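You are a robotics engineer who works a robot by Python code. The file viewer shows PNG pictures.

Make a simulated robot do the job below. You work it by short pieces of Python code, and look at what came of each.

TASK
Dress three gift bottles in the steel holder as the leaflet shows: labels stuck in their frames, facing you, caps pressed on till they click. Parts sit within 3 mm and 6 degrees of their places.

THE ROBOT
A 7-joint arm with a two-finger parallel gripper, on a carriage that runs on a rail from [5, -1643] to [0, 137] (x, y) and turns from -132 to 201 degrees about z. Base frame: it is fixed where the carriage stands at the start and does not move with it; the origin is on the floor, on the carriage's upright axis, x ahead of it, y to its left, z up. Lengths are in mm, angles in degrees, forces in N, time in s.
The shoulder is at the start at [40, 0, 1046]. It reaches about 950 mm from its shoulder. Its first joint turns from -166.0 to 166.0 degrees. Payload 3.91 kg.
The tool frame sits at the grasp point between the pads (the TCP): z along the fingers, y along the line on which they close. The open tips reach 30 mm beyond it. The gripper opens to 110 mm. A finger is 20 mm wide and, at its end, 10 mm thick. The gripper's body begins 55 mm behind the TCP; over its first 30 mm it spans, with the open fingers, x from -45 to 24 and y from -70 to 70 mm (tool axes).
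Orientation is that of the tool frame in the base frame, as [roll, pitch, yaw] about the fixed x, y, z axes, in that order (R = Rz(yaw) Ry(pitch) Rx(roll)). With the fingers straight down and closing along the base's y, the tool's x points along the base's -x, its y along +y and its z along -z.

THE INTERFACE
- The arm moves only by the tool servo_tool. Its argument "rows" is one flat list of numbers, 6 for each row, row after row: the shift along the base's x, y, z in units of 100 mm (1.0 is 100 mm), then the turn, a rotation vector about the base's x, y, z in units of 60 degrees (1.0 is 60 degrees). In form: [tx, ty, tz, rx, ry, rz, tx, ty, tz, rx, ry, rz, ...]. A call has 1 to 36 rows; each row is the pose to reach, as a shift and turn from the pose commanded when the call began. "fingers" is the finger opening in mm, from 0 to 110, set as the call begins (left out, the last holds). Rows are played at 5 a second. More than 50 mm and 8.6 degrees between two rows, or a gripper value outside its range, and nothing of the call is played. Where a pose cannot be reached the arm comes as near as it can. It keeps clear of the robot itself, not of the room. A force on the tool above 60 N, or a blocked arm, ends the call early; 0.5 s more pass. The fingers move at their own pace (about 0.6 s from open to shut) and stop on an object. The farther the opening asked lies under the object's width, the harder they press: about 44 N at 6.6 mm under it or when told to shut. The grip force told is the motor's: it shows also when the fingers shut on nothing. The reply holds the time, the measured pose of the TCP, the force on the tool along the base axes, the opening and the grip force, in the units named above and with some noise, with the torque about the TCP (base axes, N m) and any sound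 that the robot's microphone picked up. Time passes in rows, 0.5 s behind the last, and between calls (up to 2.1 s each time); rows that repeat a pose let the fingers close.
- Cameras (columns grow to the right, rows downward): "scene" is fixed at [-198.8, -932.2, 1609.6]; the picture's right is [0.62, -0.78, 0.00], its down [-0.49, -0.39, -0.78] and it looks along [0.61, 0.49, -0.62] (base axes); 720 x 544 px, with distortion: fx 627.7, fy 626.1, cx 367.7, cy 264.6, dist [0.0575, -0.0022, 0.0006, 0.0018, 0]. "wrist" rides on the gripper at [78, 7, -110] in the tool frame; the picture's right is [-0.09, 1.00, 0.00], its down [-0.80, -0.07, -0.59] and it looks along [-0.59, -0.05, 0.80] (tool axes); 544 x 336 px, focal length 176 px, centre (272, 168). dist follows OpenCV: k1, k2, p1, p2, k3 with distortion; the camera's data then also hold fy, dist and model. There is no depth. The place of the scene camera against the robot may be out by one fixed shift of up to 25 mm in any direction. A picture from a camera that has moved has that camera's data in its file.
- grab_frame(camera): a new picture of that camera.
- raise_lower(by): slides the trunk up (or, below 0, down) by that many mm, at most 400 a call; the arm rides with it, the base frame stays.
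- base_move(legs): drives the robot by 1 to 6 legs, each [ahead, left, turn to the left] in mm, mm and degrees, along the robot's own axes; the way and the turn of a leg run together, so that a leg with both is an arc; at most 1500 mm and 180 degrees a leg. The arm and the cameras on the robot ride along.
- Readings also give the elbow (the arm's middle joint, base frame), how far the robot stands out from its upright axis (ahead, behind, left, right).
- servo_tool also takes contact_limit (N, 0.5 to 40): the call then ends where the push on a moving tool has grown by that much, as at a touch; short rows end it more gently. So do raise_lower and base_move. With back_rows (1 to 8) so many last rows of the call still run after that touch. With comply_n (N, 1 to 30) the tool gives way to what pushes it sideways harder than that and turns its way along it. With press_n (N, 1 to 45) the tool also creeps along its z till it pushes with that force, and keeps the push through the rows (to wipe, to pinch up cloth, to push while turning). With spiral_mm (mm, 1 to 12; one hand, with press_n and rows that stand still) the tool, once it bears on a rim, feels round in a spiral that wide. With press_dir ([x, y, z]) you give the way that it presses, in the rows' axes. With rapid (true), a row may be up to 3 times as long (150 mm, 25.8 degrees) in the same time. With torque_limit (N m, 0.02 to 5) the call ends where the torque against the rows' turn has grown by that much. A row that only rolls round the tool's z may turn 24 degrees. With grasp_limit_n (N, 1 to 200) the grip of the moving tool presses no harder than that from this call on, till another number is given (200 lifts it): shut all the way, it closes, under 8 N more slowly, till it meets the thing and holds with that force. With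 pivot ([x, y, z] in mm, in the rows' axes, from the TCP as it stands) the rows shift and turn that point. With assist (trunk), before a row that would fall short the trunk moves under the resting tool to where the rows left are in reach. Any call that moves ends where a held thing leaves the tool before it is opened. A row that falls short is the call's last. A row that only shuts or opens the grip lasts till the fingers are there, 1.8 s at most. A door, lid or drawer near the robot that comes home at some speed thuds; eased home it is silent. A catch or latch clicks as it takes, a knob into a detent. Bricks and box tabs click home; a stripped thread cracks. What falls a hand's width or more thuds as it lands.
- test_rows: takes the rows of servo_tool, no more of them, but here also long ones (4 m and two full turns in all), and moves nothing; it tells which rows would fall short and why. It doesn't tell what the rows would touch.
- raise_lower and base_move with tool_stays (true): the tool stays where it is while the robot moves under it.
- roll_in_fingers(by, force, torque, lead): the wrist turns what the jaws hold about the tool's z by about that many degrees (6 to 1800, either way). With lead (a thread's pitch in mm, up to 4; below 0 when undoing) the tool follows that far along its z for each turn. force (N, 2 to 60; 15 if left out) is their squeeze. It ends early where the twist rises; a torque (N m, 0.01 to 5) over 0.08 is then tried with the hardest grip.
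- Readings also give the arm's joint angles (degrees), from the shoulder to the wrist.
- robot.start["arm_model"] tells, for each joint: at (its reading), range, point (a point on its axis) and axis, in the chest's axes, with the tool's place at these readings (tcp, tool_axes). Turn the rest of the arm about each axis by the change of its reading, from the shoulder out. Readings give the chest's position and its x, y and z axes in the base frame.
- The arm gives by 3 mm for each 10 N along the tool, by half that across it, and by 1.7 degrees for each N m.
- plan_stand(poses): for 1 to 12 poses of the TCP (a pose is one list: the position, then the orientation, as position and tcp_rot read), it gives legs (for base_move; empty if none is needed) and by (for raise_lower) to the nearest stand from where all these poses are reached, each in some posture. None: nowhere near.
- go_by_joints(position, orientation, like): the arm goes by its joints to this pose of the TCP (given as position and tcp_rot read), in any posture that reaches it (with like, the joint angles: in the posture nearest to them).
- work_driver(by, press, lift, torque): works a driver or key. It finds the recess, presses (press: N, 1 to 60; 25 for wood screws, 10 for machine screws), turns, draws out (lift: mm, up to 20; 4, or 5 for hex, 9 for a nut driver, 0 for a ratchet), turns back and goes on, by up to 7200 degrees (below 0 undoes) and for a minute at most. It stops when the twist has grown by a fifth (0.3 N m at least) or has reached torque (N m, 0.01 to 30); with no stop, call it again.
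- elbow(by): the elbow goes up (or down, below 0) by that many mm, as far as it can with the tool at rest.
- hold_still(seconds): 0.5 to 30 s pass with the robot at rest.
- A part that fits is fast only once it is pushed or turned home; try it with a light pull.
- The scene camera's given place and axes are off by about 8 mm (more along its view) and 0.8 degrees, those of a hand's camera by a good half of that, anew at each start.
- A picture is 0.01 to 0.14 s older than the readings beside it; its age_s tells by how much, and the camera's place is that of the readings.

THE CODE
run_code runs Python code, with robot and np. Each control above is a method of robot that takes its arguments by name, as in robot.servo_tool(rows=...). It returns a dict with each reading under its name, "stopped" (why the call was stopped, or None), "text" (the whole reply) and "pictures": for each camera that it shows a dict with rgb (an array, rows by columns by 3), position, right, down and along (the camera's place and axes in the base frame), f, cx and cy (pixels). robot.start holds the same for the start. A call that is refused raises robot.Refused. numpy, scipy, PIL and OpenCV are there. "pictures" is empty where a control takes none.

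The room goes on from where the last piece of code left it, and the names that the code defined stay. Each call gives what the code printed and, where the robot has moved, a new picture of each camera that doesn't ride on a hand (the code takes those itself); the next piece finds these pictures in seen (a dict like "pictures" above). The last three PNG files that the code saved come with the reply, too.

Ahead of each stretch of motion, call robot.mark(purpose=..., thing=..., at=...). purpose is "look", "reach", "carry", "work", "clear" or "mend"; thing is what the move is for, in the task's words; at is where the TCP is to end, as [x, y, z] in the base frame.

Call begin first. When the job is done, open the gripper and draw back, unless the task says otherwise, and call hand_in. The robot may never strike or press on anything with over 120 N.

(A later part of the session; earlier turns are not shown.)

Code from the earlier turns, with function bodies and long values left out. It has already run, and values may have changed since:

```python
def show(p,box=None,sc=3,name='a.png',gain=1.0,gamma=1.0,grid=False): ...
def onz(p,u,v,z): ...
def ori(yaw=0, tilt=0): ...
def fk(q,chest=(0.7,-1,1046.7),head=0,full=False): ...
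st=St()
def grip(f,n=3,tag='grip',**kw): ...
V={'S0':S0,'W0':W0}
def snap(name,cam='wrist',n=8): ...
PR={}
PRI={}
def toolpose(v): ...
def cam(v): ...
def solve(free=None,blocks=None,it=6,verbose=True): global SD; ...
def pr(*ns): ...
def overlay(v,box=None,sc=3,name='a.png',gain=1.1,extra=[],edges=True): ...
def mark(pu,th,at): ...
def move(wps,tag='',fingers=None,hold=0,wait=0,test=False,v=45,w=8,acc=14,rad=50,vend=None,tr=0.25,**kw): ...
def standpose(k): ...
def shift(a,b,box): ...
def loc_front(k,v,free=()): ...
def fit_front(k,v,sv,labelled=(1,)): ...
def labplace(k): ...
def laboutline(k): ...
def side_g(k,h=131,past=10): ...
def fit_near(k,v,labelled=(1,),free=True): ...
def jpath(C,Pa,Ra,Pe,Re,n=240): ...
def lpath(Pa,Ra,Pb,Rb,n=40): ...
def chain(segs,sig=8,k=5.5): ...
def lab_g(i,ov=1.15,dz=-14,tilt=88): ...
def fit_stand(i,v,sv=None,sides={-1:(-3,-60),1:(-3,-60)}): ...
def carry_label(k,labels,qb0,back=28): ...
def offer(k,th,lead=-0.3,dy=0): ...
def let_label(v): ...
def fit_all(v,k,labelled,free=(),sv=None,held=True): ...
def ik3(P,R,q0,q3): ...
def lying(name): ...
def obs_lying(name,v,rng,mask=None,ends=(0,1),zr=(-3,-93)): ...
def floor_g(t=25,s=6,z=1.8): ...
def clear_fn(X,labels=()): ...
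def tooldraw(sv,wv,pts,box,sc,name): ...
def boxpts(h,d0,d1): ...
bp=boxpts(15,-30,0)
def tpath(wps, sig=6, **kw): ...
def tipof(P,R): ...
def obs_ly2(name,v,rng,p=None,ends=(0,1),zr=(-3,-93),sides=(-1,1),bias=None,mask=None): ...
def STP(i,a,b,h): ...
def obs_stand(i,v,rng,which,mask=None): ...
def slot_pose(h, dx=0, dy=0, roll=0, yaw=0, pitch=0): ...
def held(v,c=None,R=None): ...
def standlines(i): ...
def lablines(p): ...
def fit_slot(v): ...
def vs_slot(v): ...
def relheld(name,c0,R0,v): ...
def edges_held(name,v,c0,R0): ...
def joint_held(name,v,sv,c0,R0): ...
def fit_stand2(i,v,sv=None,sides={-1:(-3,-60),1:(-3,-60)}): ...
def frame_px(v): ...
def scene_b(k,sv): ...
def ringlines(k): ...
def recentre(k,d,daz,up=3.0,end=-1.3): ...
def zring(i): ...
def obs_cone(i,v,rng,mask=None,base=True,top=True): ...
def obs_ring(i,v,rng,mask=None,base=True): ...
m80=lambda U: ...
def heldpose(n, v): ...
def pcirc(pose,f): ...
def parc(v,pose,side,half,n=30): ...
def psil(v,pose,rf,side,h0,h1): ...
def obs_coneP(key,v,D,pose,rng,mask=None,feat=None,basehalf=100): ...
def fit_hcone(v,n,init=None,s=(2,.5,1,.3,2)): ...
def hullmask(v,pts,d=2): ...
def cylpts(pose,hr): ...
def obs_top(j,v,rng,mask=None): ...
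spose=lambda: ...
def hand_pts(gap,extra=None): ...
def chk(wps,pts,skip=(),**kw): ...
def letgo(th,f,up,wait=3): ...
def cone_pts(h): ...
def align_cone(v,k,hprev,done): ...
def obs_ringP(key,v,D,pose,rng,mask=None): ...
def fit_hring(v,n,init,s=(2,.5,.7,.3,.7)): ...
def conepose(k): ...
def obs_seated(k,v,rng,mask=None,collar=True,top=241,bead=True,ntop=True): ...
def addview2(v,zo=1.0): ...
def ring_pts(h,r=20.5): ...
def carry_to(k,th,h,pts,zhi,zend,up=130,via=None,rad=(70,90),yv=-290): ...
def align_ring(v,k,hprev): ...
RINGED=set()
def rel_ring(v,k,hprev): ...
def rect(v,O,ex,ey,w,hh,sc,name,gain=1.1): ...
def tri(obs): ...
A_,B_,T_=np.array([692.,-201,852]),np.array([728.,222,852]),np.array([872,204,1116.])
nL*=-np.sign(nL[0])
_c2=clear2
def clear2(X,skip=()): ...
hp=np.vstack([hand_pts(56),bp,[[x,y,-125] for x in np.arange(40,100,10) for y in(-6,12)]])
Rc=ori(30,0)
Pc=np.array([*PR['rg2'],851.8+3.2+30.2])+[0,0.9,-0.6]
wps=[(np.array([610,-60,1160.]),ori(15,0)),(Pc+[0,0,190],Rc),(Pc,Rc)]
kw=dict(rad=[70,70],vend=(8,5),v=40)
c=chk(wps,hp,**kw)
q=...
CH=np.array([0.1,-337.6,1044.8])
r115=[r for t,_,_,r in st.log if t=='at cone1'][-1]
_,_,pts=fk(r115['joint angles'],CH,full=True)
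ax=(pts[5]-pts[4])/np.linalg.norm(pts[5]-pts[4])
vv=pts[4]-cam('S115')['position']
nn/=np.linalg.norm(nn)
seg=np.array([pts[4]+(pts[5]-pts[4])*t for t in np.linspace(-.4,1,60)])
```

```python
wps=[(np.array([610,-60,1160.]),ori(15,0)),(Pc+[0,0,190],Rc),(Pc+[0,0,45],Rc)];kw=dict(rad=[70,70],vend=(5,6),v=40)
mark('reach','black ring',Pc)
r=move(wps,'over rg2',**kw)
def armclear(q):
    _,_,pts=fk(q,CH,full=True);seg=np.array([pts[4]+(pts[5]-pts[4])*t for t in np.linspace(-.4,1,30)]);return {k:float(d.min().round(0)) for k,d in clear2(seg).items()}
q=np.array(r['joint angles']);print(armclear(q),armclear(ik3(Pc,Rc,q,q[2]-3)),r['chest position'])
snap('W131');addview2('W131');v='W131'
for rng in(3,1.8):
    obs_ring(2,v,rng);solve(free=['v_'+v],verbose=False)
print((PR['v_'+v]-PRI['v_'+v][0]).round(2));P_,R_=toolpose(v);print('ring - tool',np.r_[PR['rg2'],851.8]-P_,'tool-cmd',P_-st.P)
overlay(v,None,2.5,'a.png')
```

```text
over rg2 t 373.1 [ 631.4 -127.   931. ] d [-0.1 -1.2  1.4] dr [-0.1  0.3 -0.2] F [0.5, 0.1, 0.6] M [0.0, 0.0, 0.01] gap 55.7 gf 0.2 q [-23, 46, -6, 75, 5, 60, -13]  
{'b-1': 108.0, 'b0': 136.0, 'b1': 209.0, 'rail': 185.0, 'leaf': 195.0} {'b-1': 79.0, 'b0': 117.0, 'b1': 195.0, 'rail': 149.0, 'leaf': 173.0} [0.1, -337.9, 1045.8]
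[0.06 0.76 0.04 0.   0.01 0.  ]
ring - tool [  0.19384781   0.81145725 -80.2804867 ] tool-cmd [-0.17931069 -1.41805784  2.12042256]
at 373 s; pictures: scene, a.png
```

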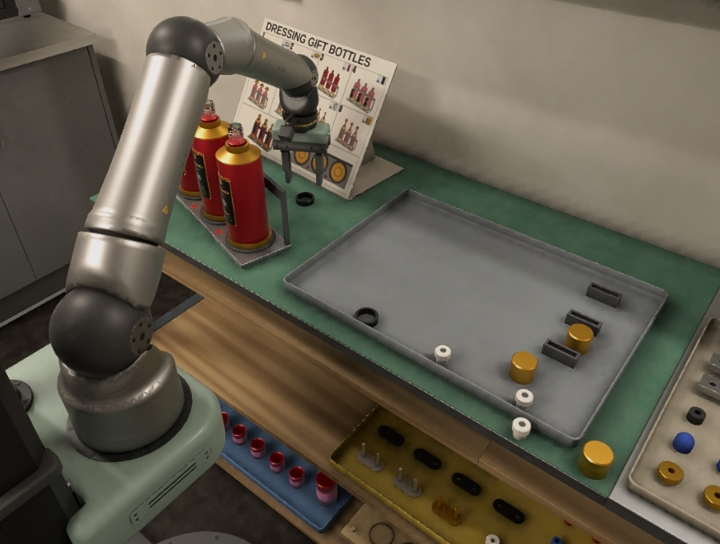

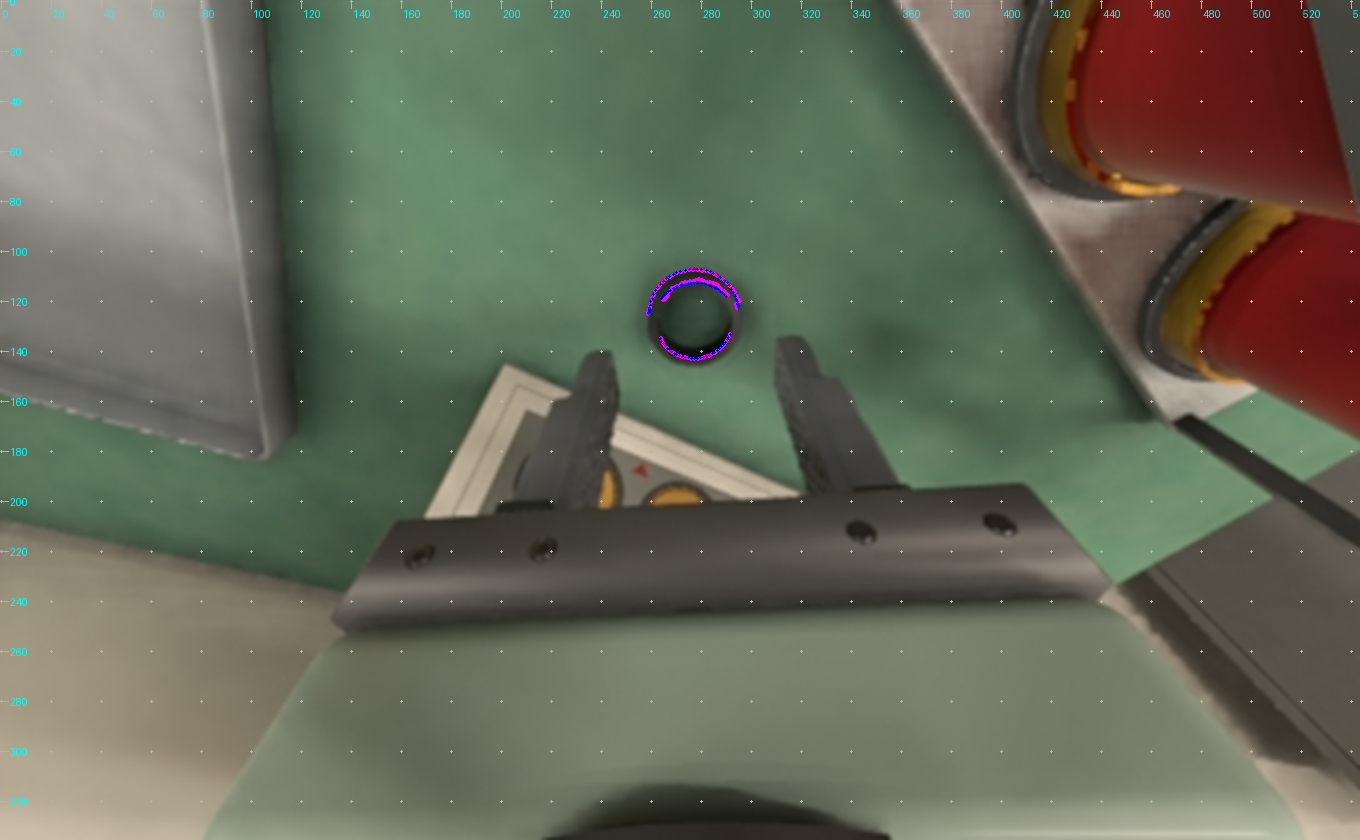

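```python
r=move([(np.array([st.P[0]+.1,st.P[1]+.6,883.9]),Rc)],'at rg2',v=25,vend=(8,5))
r=grip(0,5,grasp_limit_n=20)
snap('W132');addview2('W132');fit_hring('W132','hr132',[0,0,33.3,0,0])
h=PR['hr132'];overlay('W132',(230,105,330,190),8,'c.png')
assert 38<r['finger_gap']<41
k=0;c=standpose(k)()[0];Rp=ori(-16,0);zhi=1107+18+h[2]
Pe=np.array([c[0],c[1],zhi])+[0,1.6,0]-(Rp@h[:3])*[1,1,0]
wps=[(st.P+[0,0,200],Rc),(np.array([590,-95,zhi+8]),ori(12,0)),(Pe,Rp)];kw=dict(rad=[60,50],vend=(5,6),v=42)
cl=chk(wps,np.vstack([hp,ring_pts(h)]),**kw);assert cl>15
mark('carry','black ring',[Pe[0],Pe[1],866.3+208+h[2]]);r=move(wps,'over 0',**kw)
d,h=align_ring('W133',0,h)
```

```text
at rg2 t 374.5 [ 632.6 -125.2  883.8] d [ 1.   0.3 -0.1] dr [-0.   0.2  0.2] F [-0.3, 0.5, 0.0] M [0.01, 0.02, -0.01] gap 55.7 gf 0.1 q [-23, 49, -6, 76, 5, 55, -14]  
grip t 376.7 [ 632.2 -125.4  883.4] d [ 0.4  0.  -0.5] dr [-0.   0.2  0.1] F [-1.3, 0.5, 0.3] M [-0.01, 0.0, -0.02] gap 38.9 gf 16.3 q [-23, 49, -6, 76, 5, 55, -14]  ['mean force: [-0.08, -0.02, 0.21]']
hr132 [ 0.63 -0.06 32.59  0.04  0.33] +- [0.27 0.11 0.41 0.28 0.42]
14 rows {'b-1': (np.float64(39.0), [632.0, -125.0, 933.0]), 'b0': (np.float64(18.0), [483.0, -34.0, 1158.0]), 'b1': (np.float64(59.0), [483.0, -34.0, 1158.0]), 'rail': (np.float64(29.0), [632.0, -125.0, 884.0]), 'leaf': (np.float64(32.0), [632.0, -125.0, 884.0])}
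over 0 t 379.9 [ 482.5  -33.7 1157.4] d [-0.2 -0.1 -0.1] dr [ 0.1 -0.  -0.1] F [0.4, -0.3, -0.1] M [-0.01, 0.01, -0.03] gap 38.9 gf 17.2 q [-43, 22, -12, 78, 4, 80, 47]  
hr133 [ 0.76 -0.06 32.3   0.03 -0.2 ] +- [0.2  0.11 0.3  0.19 0.34]
view [-0.17  0.68 -0.95 -0.01  0.01 -0.08] [0.12 0.14 0.13 0.05 0.06 0.04]
ring-bottle [ -0.67   0.93 258.88] [-0.003 -0.     1.   ] cmd [ 482.64  -33.57 1157.55] est [ 482.5   -33.66 1157.44]
at 380 s; pictures: scene, c.png, a.png, b.png
```

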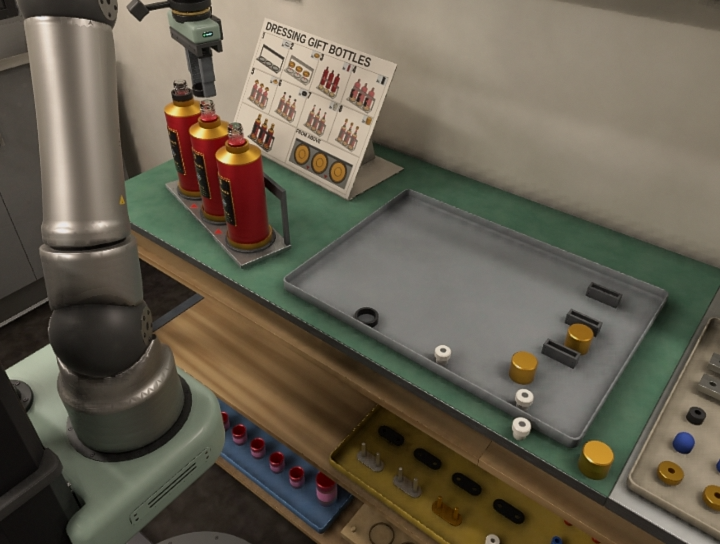

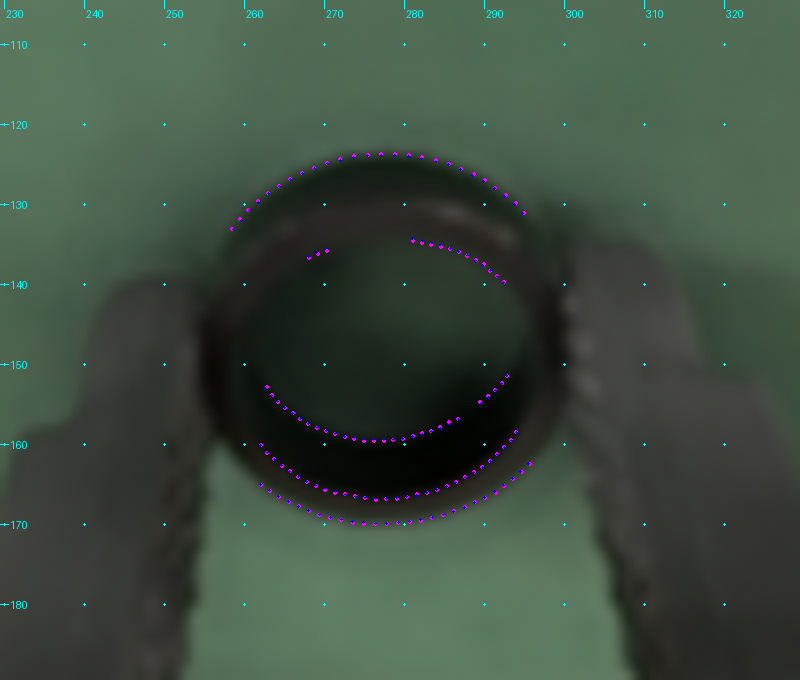

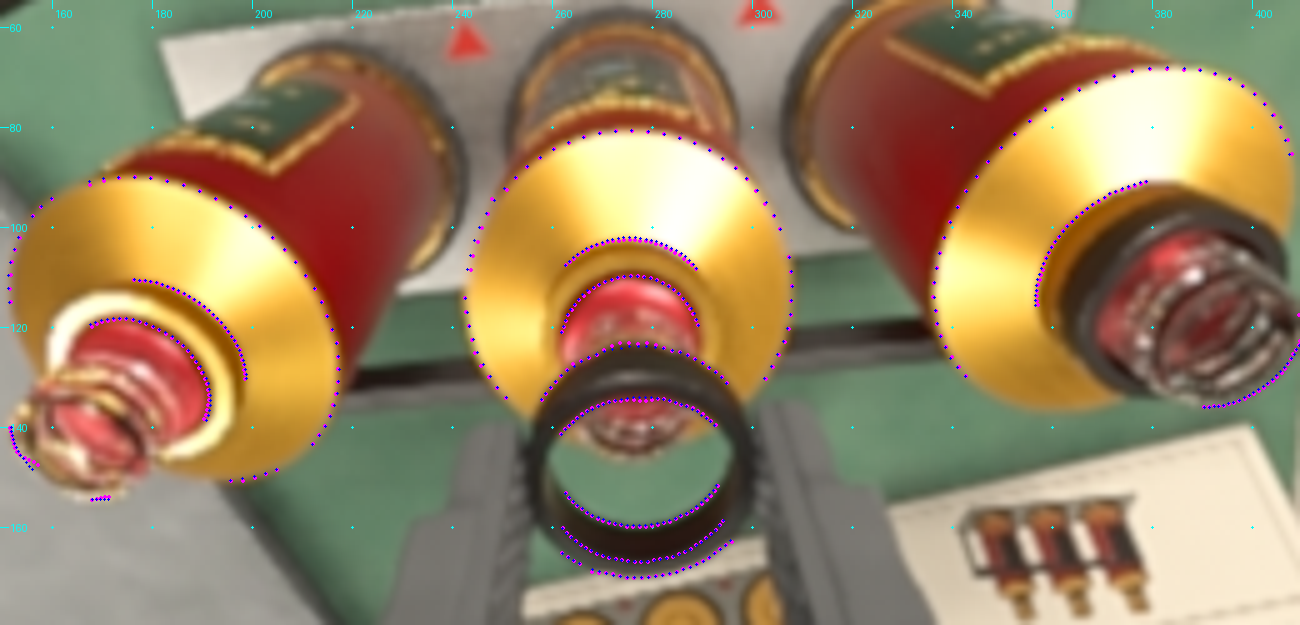

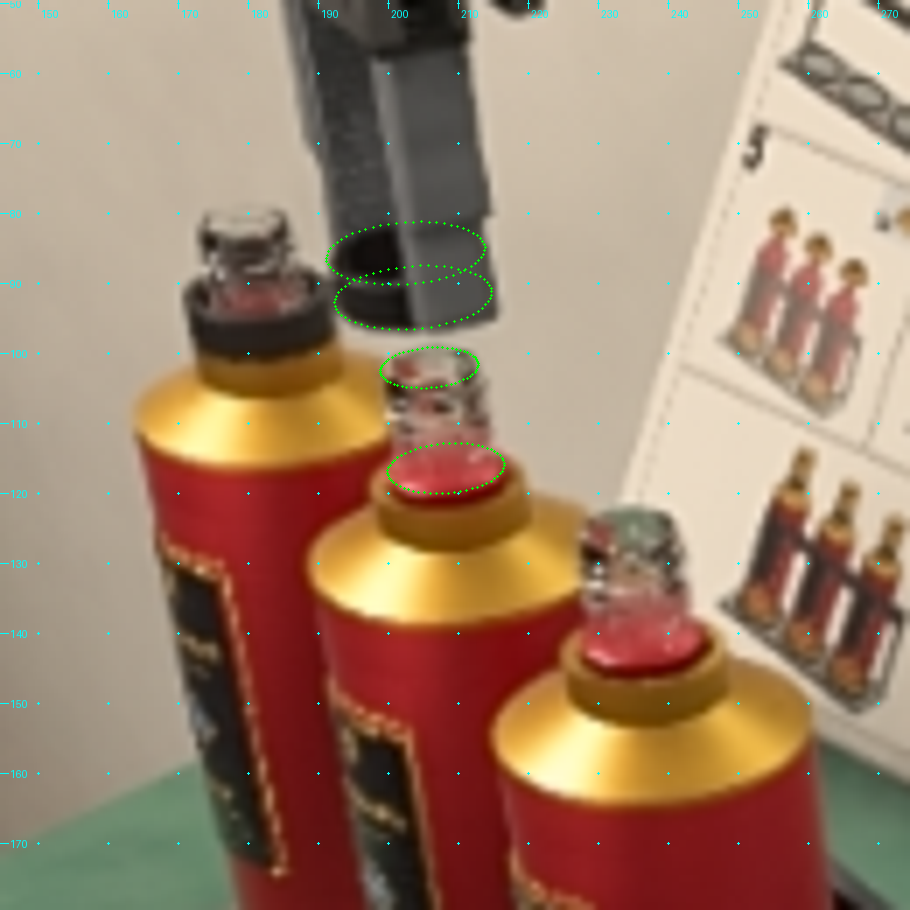

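```python
a=st.P.copy();Pt=np.array([a[0]+0.7,a[1]-0.7,866.3+207.4+h[2]-4])
r=move([np.r_[Pt[:2],a[2]-15],(Pt,ori(-16,0))],'seat ring M',v=5,acc=3,vend=(14,2),rad=5,contact_limit=3.5)
snap('W134');addview2('W134');d=rel_ring('W134',0,h);snap('S134','scene');show(V['S134'],(145,60,275,180),8,'b.png')
```

```text
seat ring M t 383.6 [ 483.9  -34.1 1105.7] d [ 0.5  0.2 -0. ] dr [ 0.1 -0.   0. ] F [0.2, 0.3, 0.1] M [0.01, 0.01, 0.0] gap 38.9 gf 16.7 q [-44, 23, -14, 85, 6, 73, 46] STOP:stopped in row 16: the force on the tool changed by as much as was asked; the commanded pose now lie 
hr134 [ 1.21 -0.1  32.47  0.03 -0.24] +- [0.17 0.16 0.28 0.1  0.3 ]
view [-0.55  0.11  0.89  0.03 -0.01 -0.13] [0.08 0.1  0.1  0.05 0.06 0.03]
ring-bottle [ -0.1    0.04 208.82] [-0.004 -0.001  1.   ] cmd [ 483.34  -34.27 1105.73] est [ 483.88  -34.1  1105.7 ]
at 384 s; pictures: scene, a.png, b.png
```

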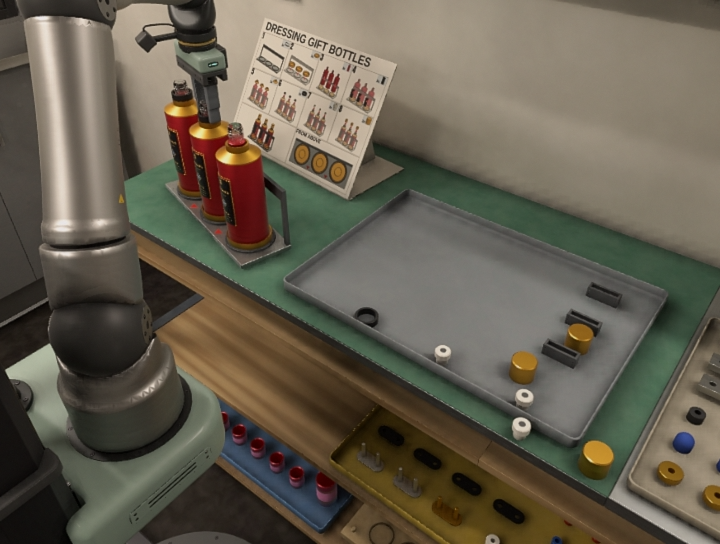

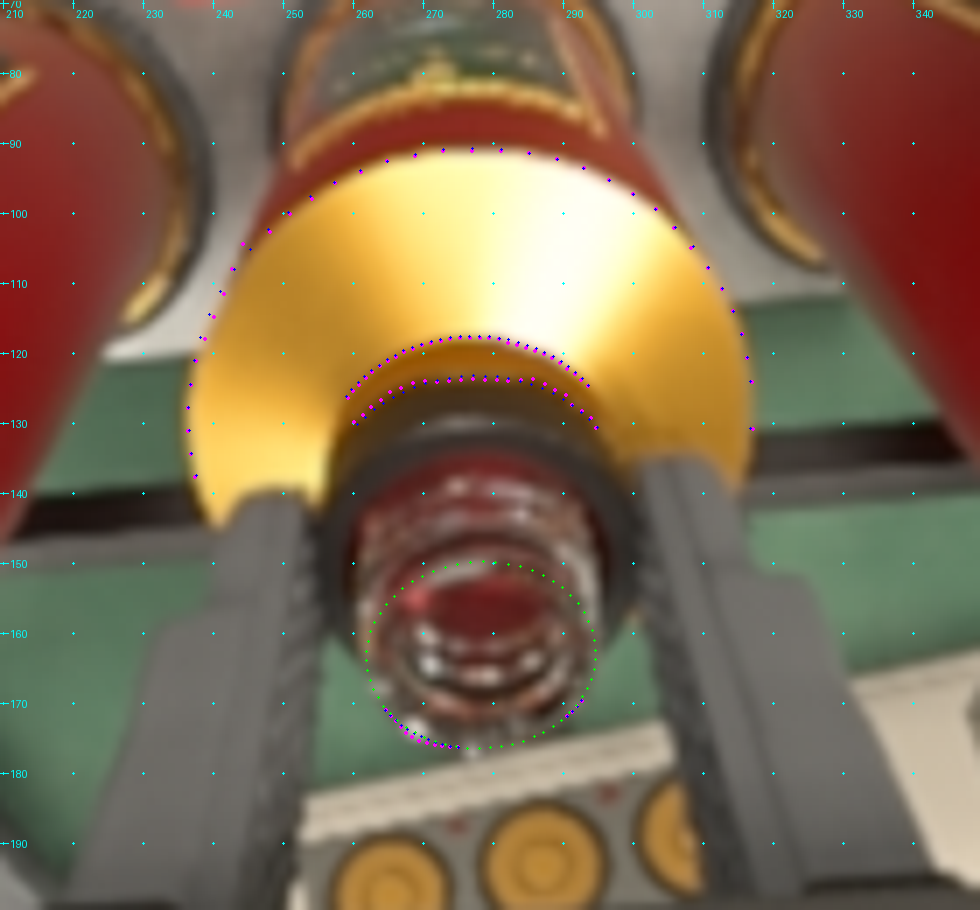

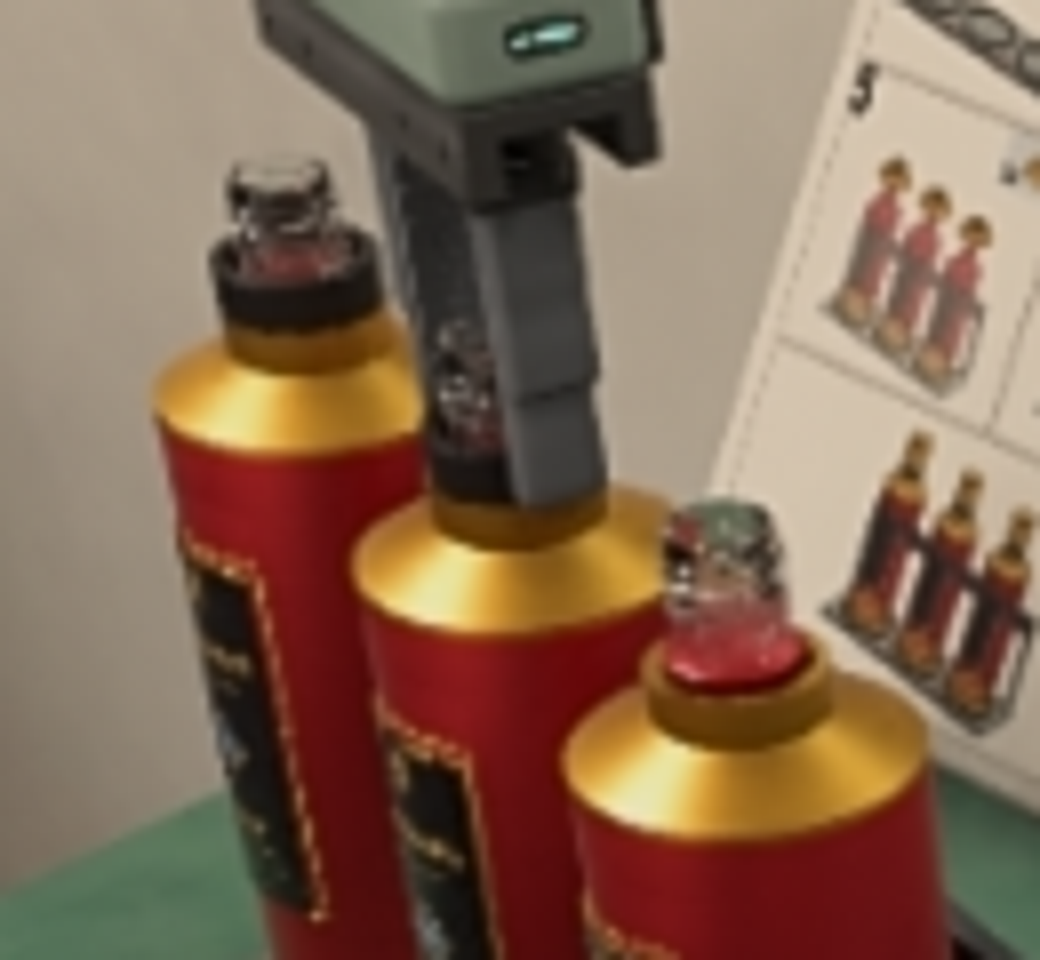

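```python
for v,uvs in(('W125',[(152,134.5),(200,123),(280,103),(345,87)]),('W110',[(10,116),(100,62),(190,11)])):
    print(v,[onz(cam(v),*uv,868).round(1).tolist() for uv in uvs])
pr('rg1')
show(V['W120'],(10,90,100,150),12,'a.png',grid=10);show(V['W110'],(10,110,80,160),14,'b.png',grid=10);show(V['S134'],(500,380,545,448),14,'c.png',grid=10)
```

```text
W125 [[390.6, -489.8, 868.0], [390.6, -447.4, 868.0], [390.1, -384.0, 868.0], [389.9, -338.6, 868.0]]
W110 [[387.4, -636.1, 868.0], [385.9, -501.0, 868.0], [386.3, -403.7, 868.0]]
rg1 [ 414.94 -465.5 ] +-
at 384 s; pictures: a.png, b.png, c.png
```

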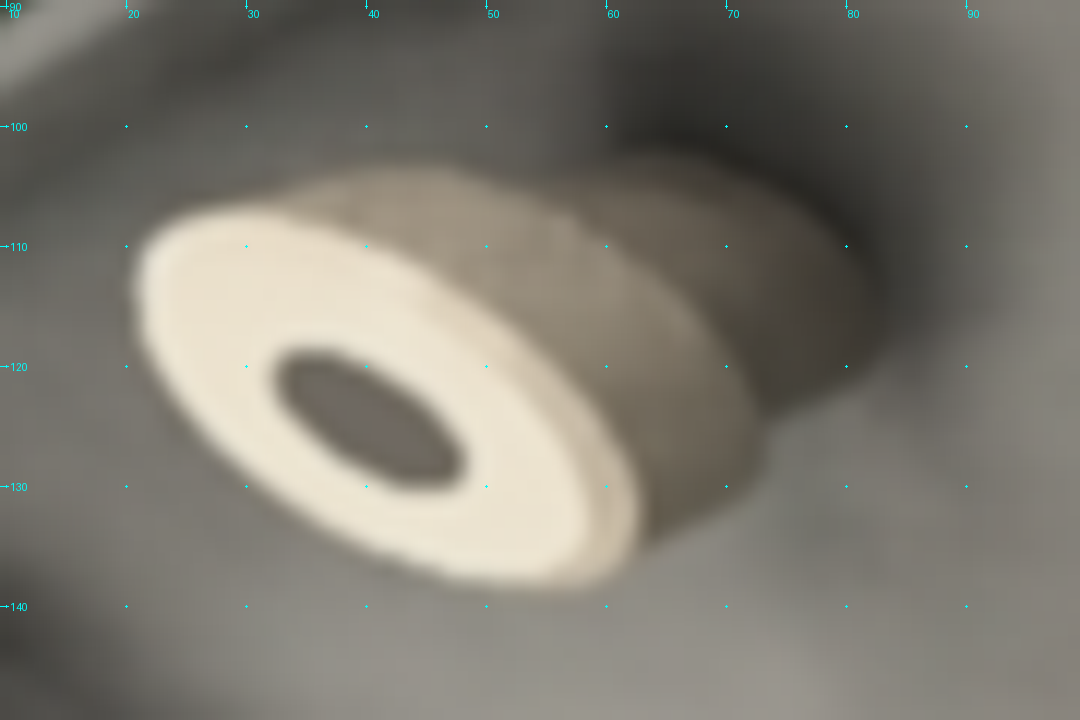

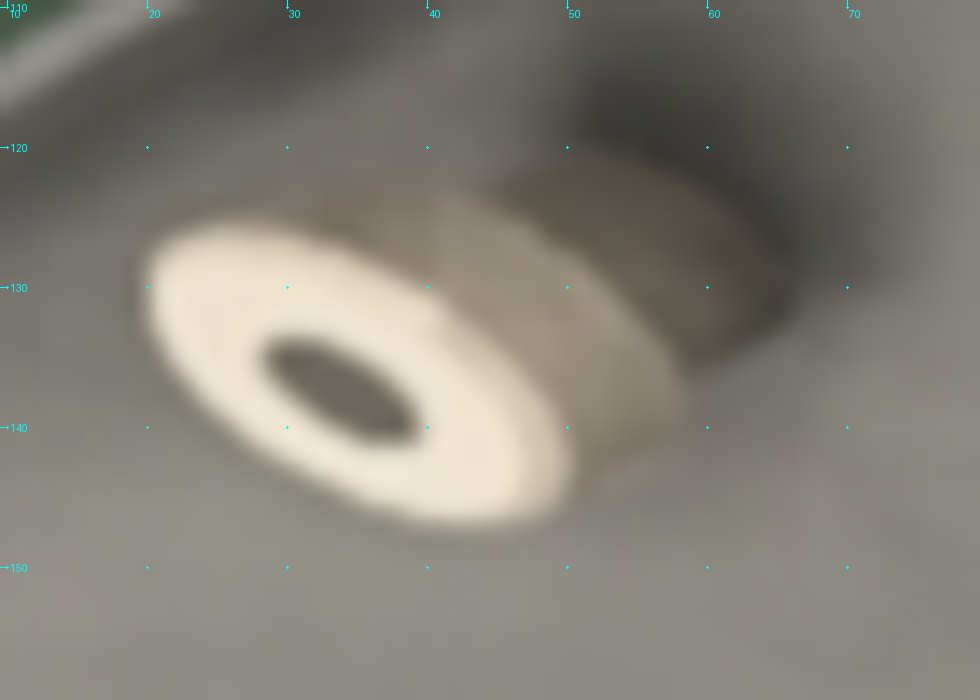

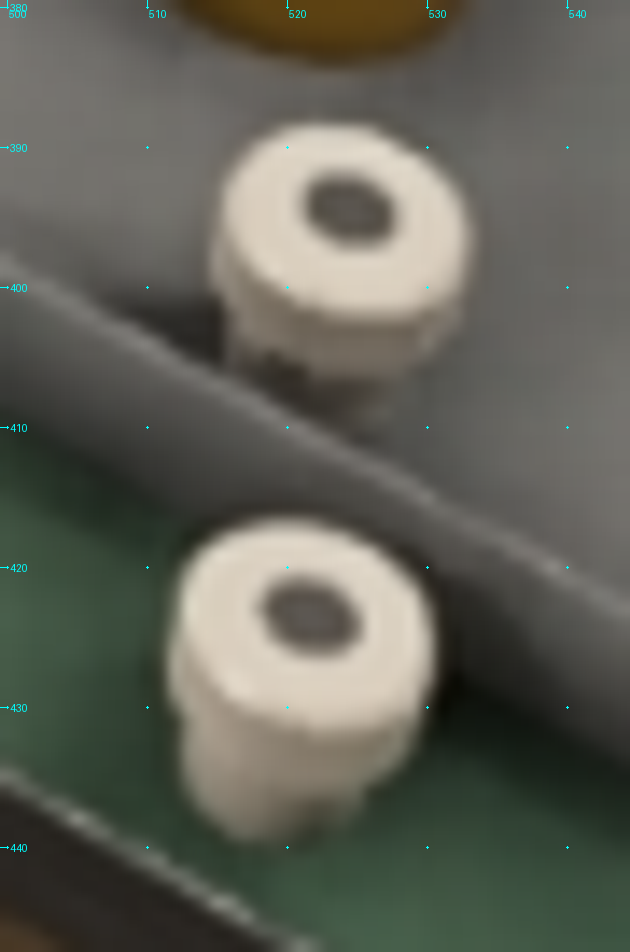

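```python
letgo('black ring',56,53)
RINGED.add(0)
snap('W135');addview2('W135')
Rc=ori(-3,0)
Pc=np.array([*PR['rg1'],855.3+3+30.2])+[-0.6,1.6,-0.8]
wps=[(np.array([440,-310,1163.]),ori(-10,0)),(Pc+[0,0,100],Rc),(Pc,Rc)];kw=dict(rad=[110,60],vend=(8,5))
c=chk(wps,hp,**kw);assert c>15
mark('reach','black ring',Pc)
r=move(wps,'at rg1',**kw)
snap('W136');addview2('W136');v='W136'
for rng in(3,1.8):
    obs_ring(1,v,rng,base=False);solve(free=['v_'+v],verbose=False)
print((PR['v_'+v]-PRI['v_'+v][0]).round(2));P_,R_=toolpose(v);hh=R_.T@(np.r_[PR['rg1'],855.3]-P_);print('ring in tool',hh)
overlay(v,None,2.5,'a.png');show(V['W135'],(150,55,410,180),5,'b.png')
```

```text
clear t 385.7 [ 485.2  -34.7 1159.7] d [ 1.8 -0.4  1. ] dr [ 0.1 -0.   0. ] F [-0.2, -0.2, 0.4] M [-0.02, 0.0, 0.0] gap 56.1 gf 0.0 q [-44, 22, -14, 78, 5, 81, 46]  
18 rows {'b-1': (np.float64(22.0), [475.0, -90.0, 1160.0]), 'b0': (np.float64(22.0), [482.0, -43.0, 1159.0]), 'b1': (np.float64(59.0), [484.0, -34.0, 1159.0]), 'rail': (np.float64(131.0), [437.0, -330.0, 1125.0]), 'leaf': (np.float64(218.0), [414.0, -464.0, 888.0])}
at rg1 t 389.6 [ 413.8 -463.8  886.9] d [-0.5  0.1 -0.8] dr [ 0.1 -0.1 -0.1] F [0.0, -0.8, 0.0] M [0.03, -0.01, 0.02] gap 56.1 gf 0.0 q [-5, 24, -27, 128, 21, 32, -35]  
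[ 0.88  0.77 -0.01  0.    0.    0.  ]
ring in tool [-0.45270545 -1.16792531 32.60555221]
at 390 s; pictures: scene, a.png, b.png
```

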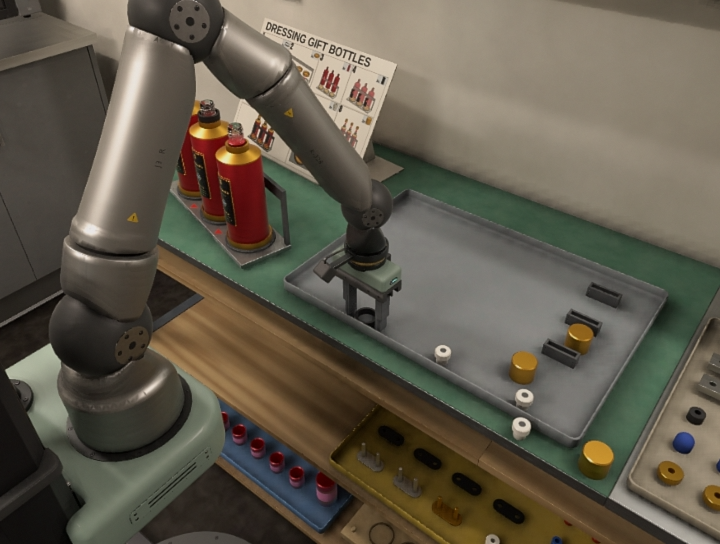

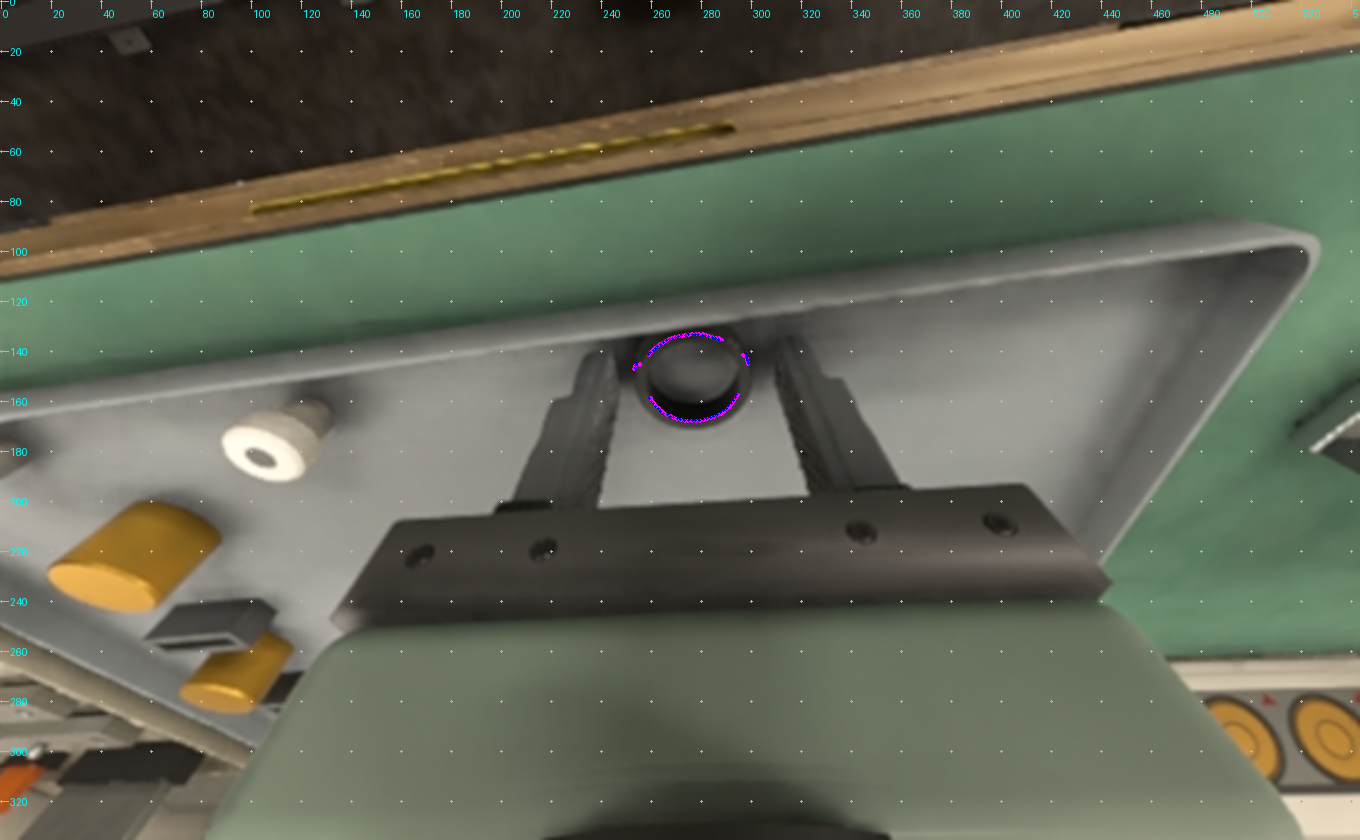

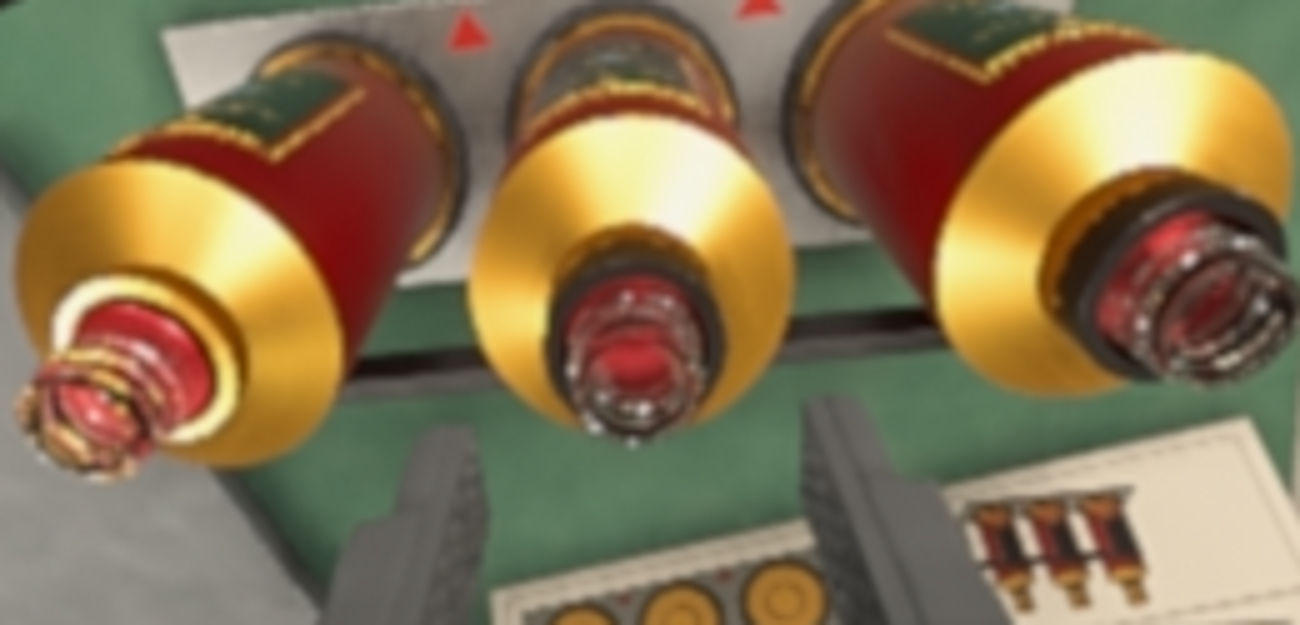

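```python
r=grip(0,5,grasp_limit_n=20)
assert 38<r['finger_gap']<41
h=np.array([-.4,0,32.4,0,0]);BIAS=np.array([0.1,1.4,0])
r=carry_to(-1,'black ring',h,np.vstack([hp,ring_pts(h)]),1107+18+h[2],866.3+208+h[2],up=120,yv=-300)
snap('W137');addview2('W137');fit_hring('W137','hr137',h,s=(1.5,.3,.5,.2,.5))
d,h=align_ring('W137',-1,PR['hr137'])
```

```text
grip t 391.7 [ 413.9 -463.3  886.9] d [-0.3  0.5 -0.6] dr [ 0.1 -0.1 -0.1] F [-0.4, -0.1, 0.5] M [0.0, 0.01, -0.01] gap 40.2 gf 17.2 q [-5, 24, -27, 128, 21, 32, -35]  ['mean force: [0.05, 0.08, -0.05]']
15 rows {'b-1': (np.float64(18.0), [449.0, -144.0, 1157.0]), 'b0': (np.float64(59.0), [449.0, -144.0, 1157.0]), 'b1': (np.float64(165.0), [449.0, -144.0, 1157.0]), 'rail': (np.float64(133.0), [429.0, -324.0, 1130.0]), 'leaf': (np.float64(218.0), [414.0, -464.0, 888.0])}
over -1 t 395.0 [ 448.6 -142.6 1157.8] d [-0.3  1.4  0.4] dr [-0.2  0.2  0.1] F [0.5, 0.0, -0.2] M [0.0, 0.0, 0.02] gap 40.2 gf 16.8 q [-36, 9, -12, 96, 2, 76, 40]  
hr137 [-0.87  0.   32.54  0.02 -0.24] +- [0.23 0.1  0.35 0.19 0.35]
hr137 [-0.93  0.01 32.64  0.04 -0.38] +- [0.2  0.1  0.3  0.19 0.34]
view [ 0.02 -0.03  0.54  0.01 -0.01 -0.02] [0.15 0.14 0.22 0.06 0.06 0.06]
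ring-bottle [  0.05   1.21 260.44] [-0.004  0.005  1.   ] cmd [ 448.81 -143.66 1157.51] est [ 448.58 -142.64 1157.85]
at 395 s; pictures: scene, a.png, b.png
```

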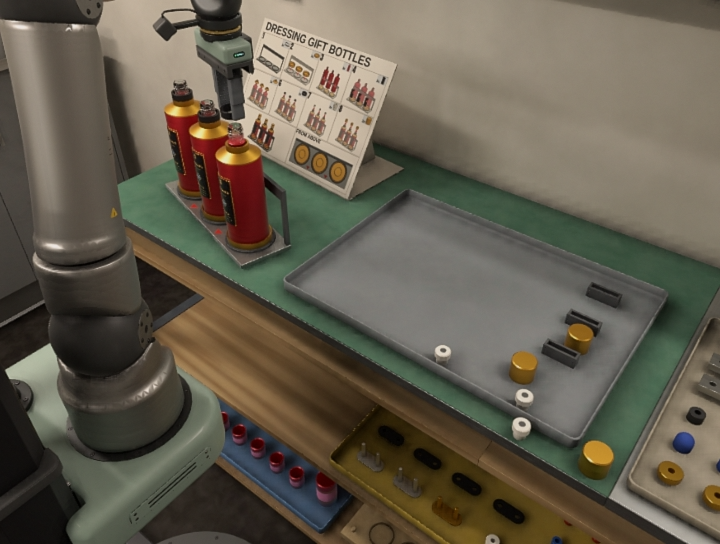

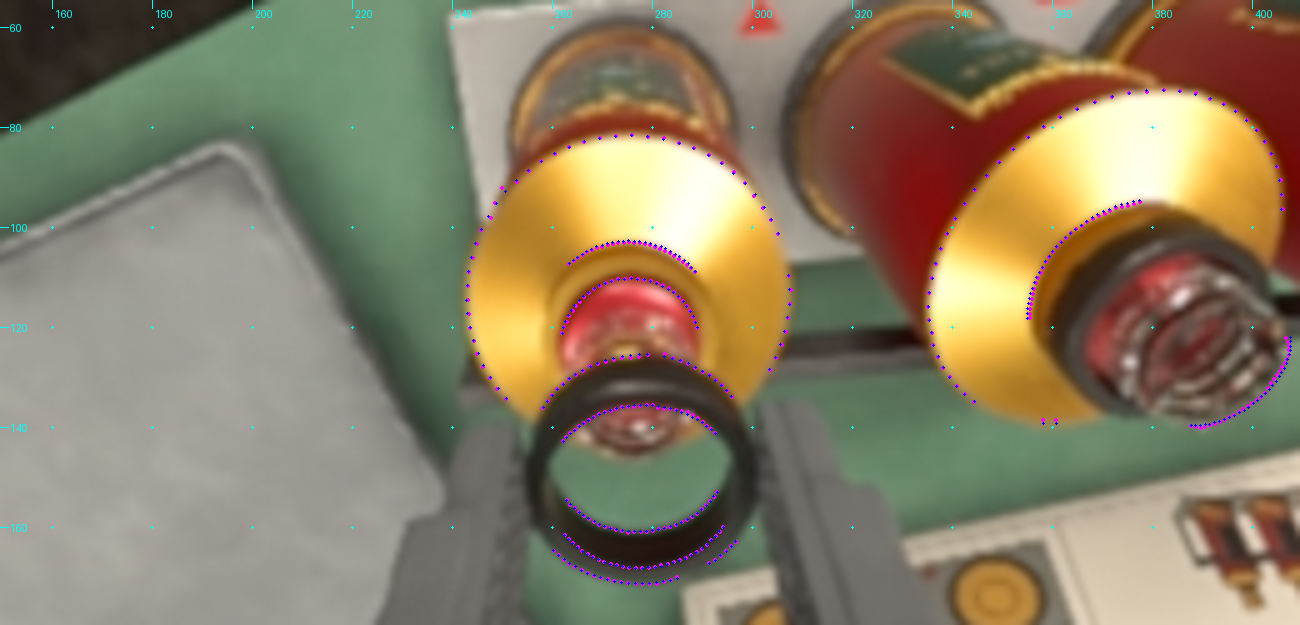

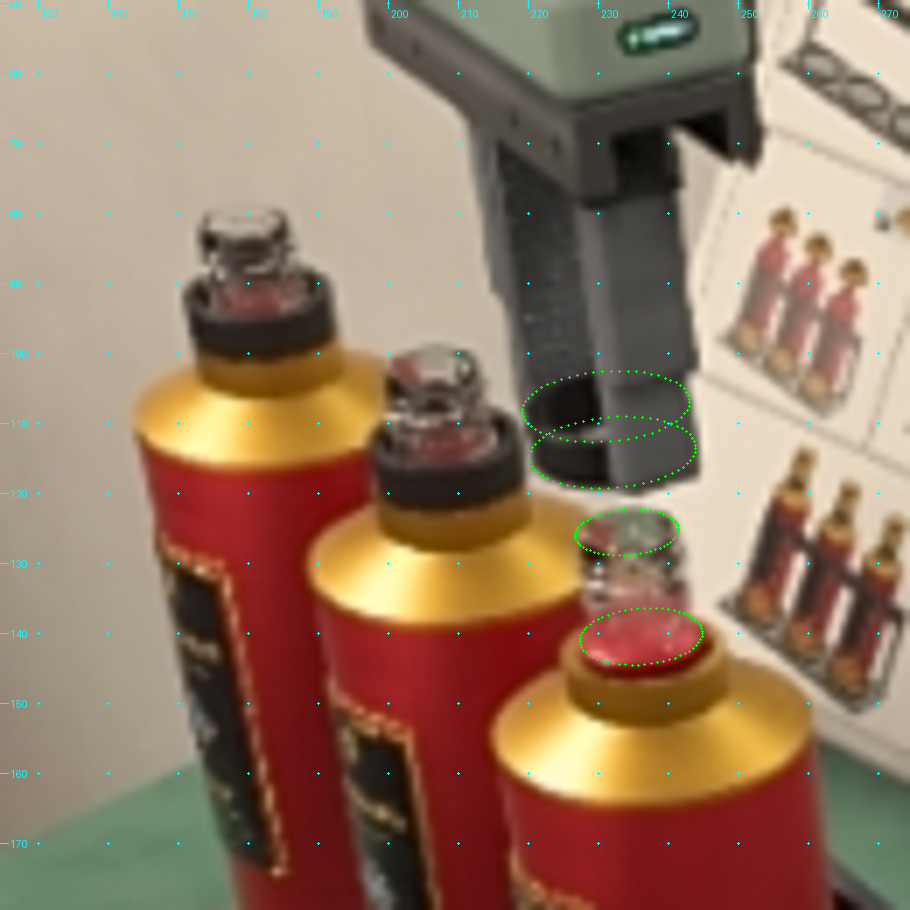

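```python
a=st.P.copy();Pt=np.array([a[0]+0.,a[1]-1.1,866.3+207.4+h[2]-4])
r=move([np.r_[Pt[:2],a[2]-15],(Pt,ori(-16,0))],'seat ring R',v=5,acc=3,vend=(14,2),rad=5,contact_limit=3.5)
snap('W138');addview2('W138');d=rel_ring('W138',-1,h);snap('S138','scene');show(V['S138'],(145,60,275,180),8,'b.png')
```

```text
seat ring R t 398.1 [ 449.4 -145.7 1111.7] d [ 0.5 -1.   0. ] dr [-0.2  0.1  0.1] F [0.5, -1.0, -0.3] M [-0.01, 0.0, 0.03] gap 40.2 gf 17.7 q [-36, 10, -12, 102, 2, 69, 39] STOP:stopped in row 13: the force on the tool changed by as much as was asked; the commanded pose now lie 
hr138 [-0.7  -0.07 32.73  0.04 -0.41] +- [0.16 0.15 0.28 0.1  0.3 ]
view [-0.4   0.47  0.55  0.02  0.   -0.02] [0.12 0.11 0.16 0.05 0.06 0.05]
ring-bottle [  0.15  -1.4  214.23] [-0.004  0.005  1.   ] cmd [ 448.81 -144.76 1111.71] est [ 449.35 -145.74 1111.72]
at 398 s; pictures: scene, a.png, b.png
```

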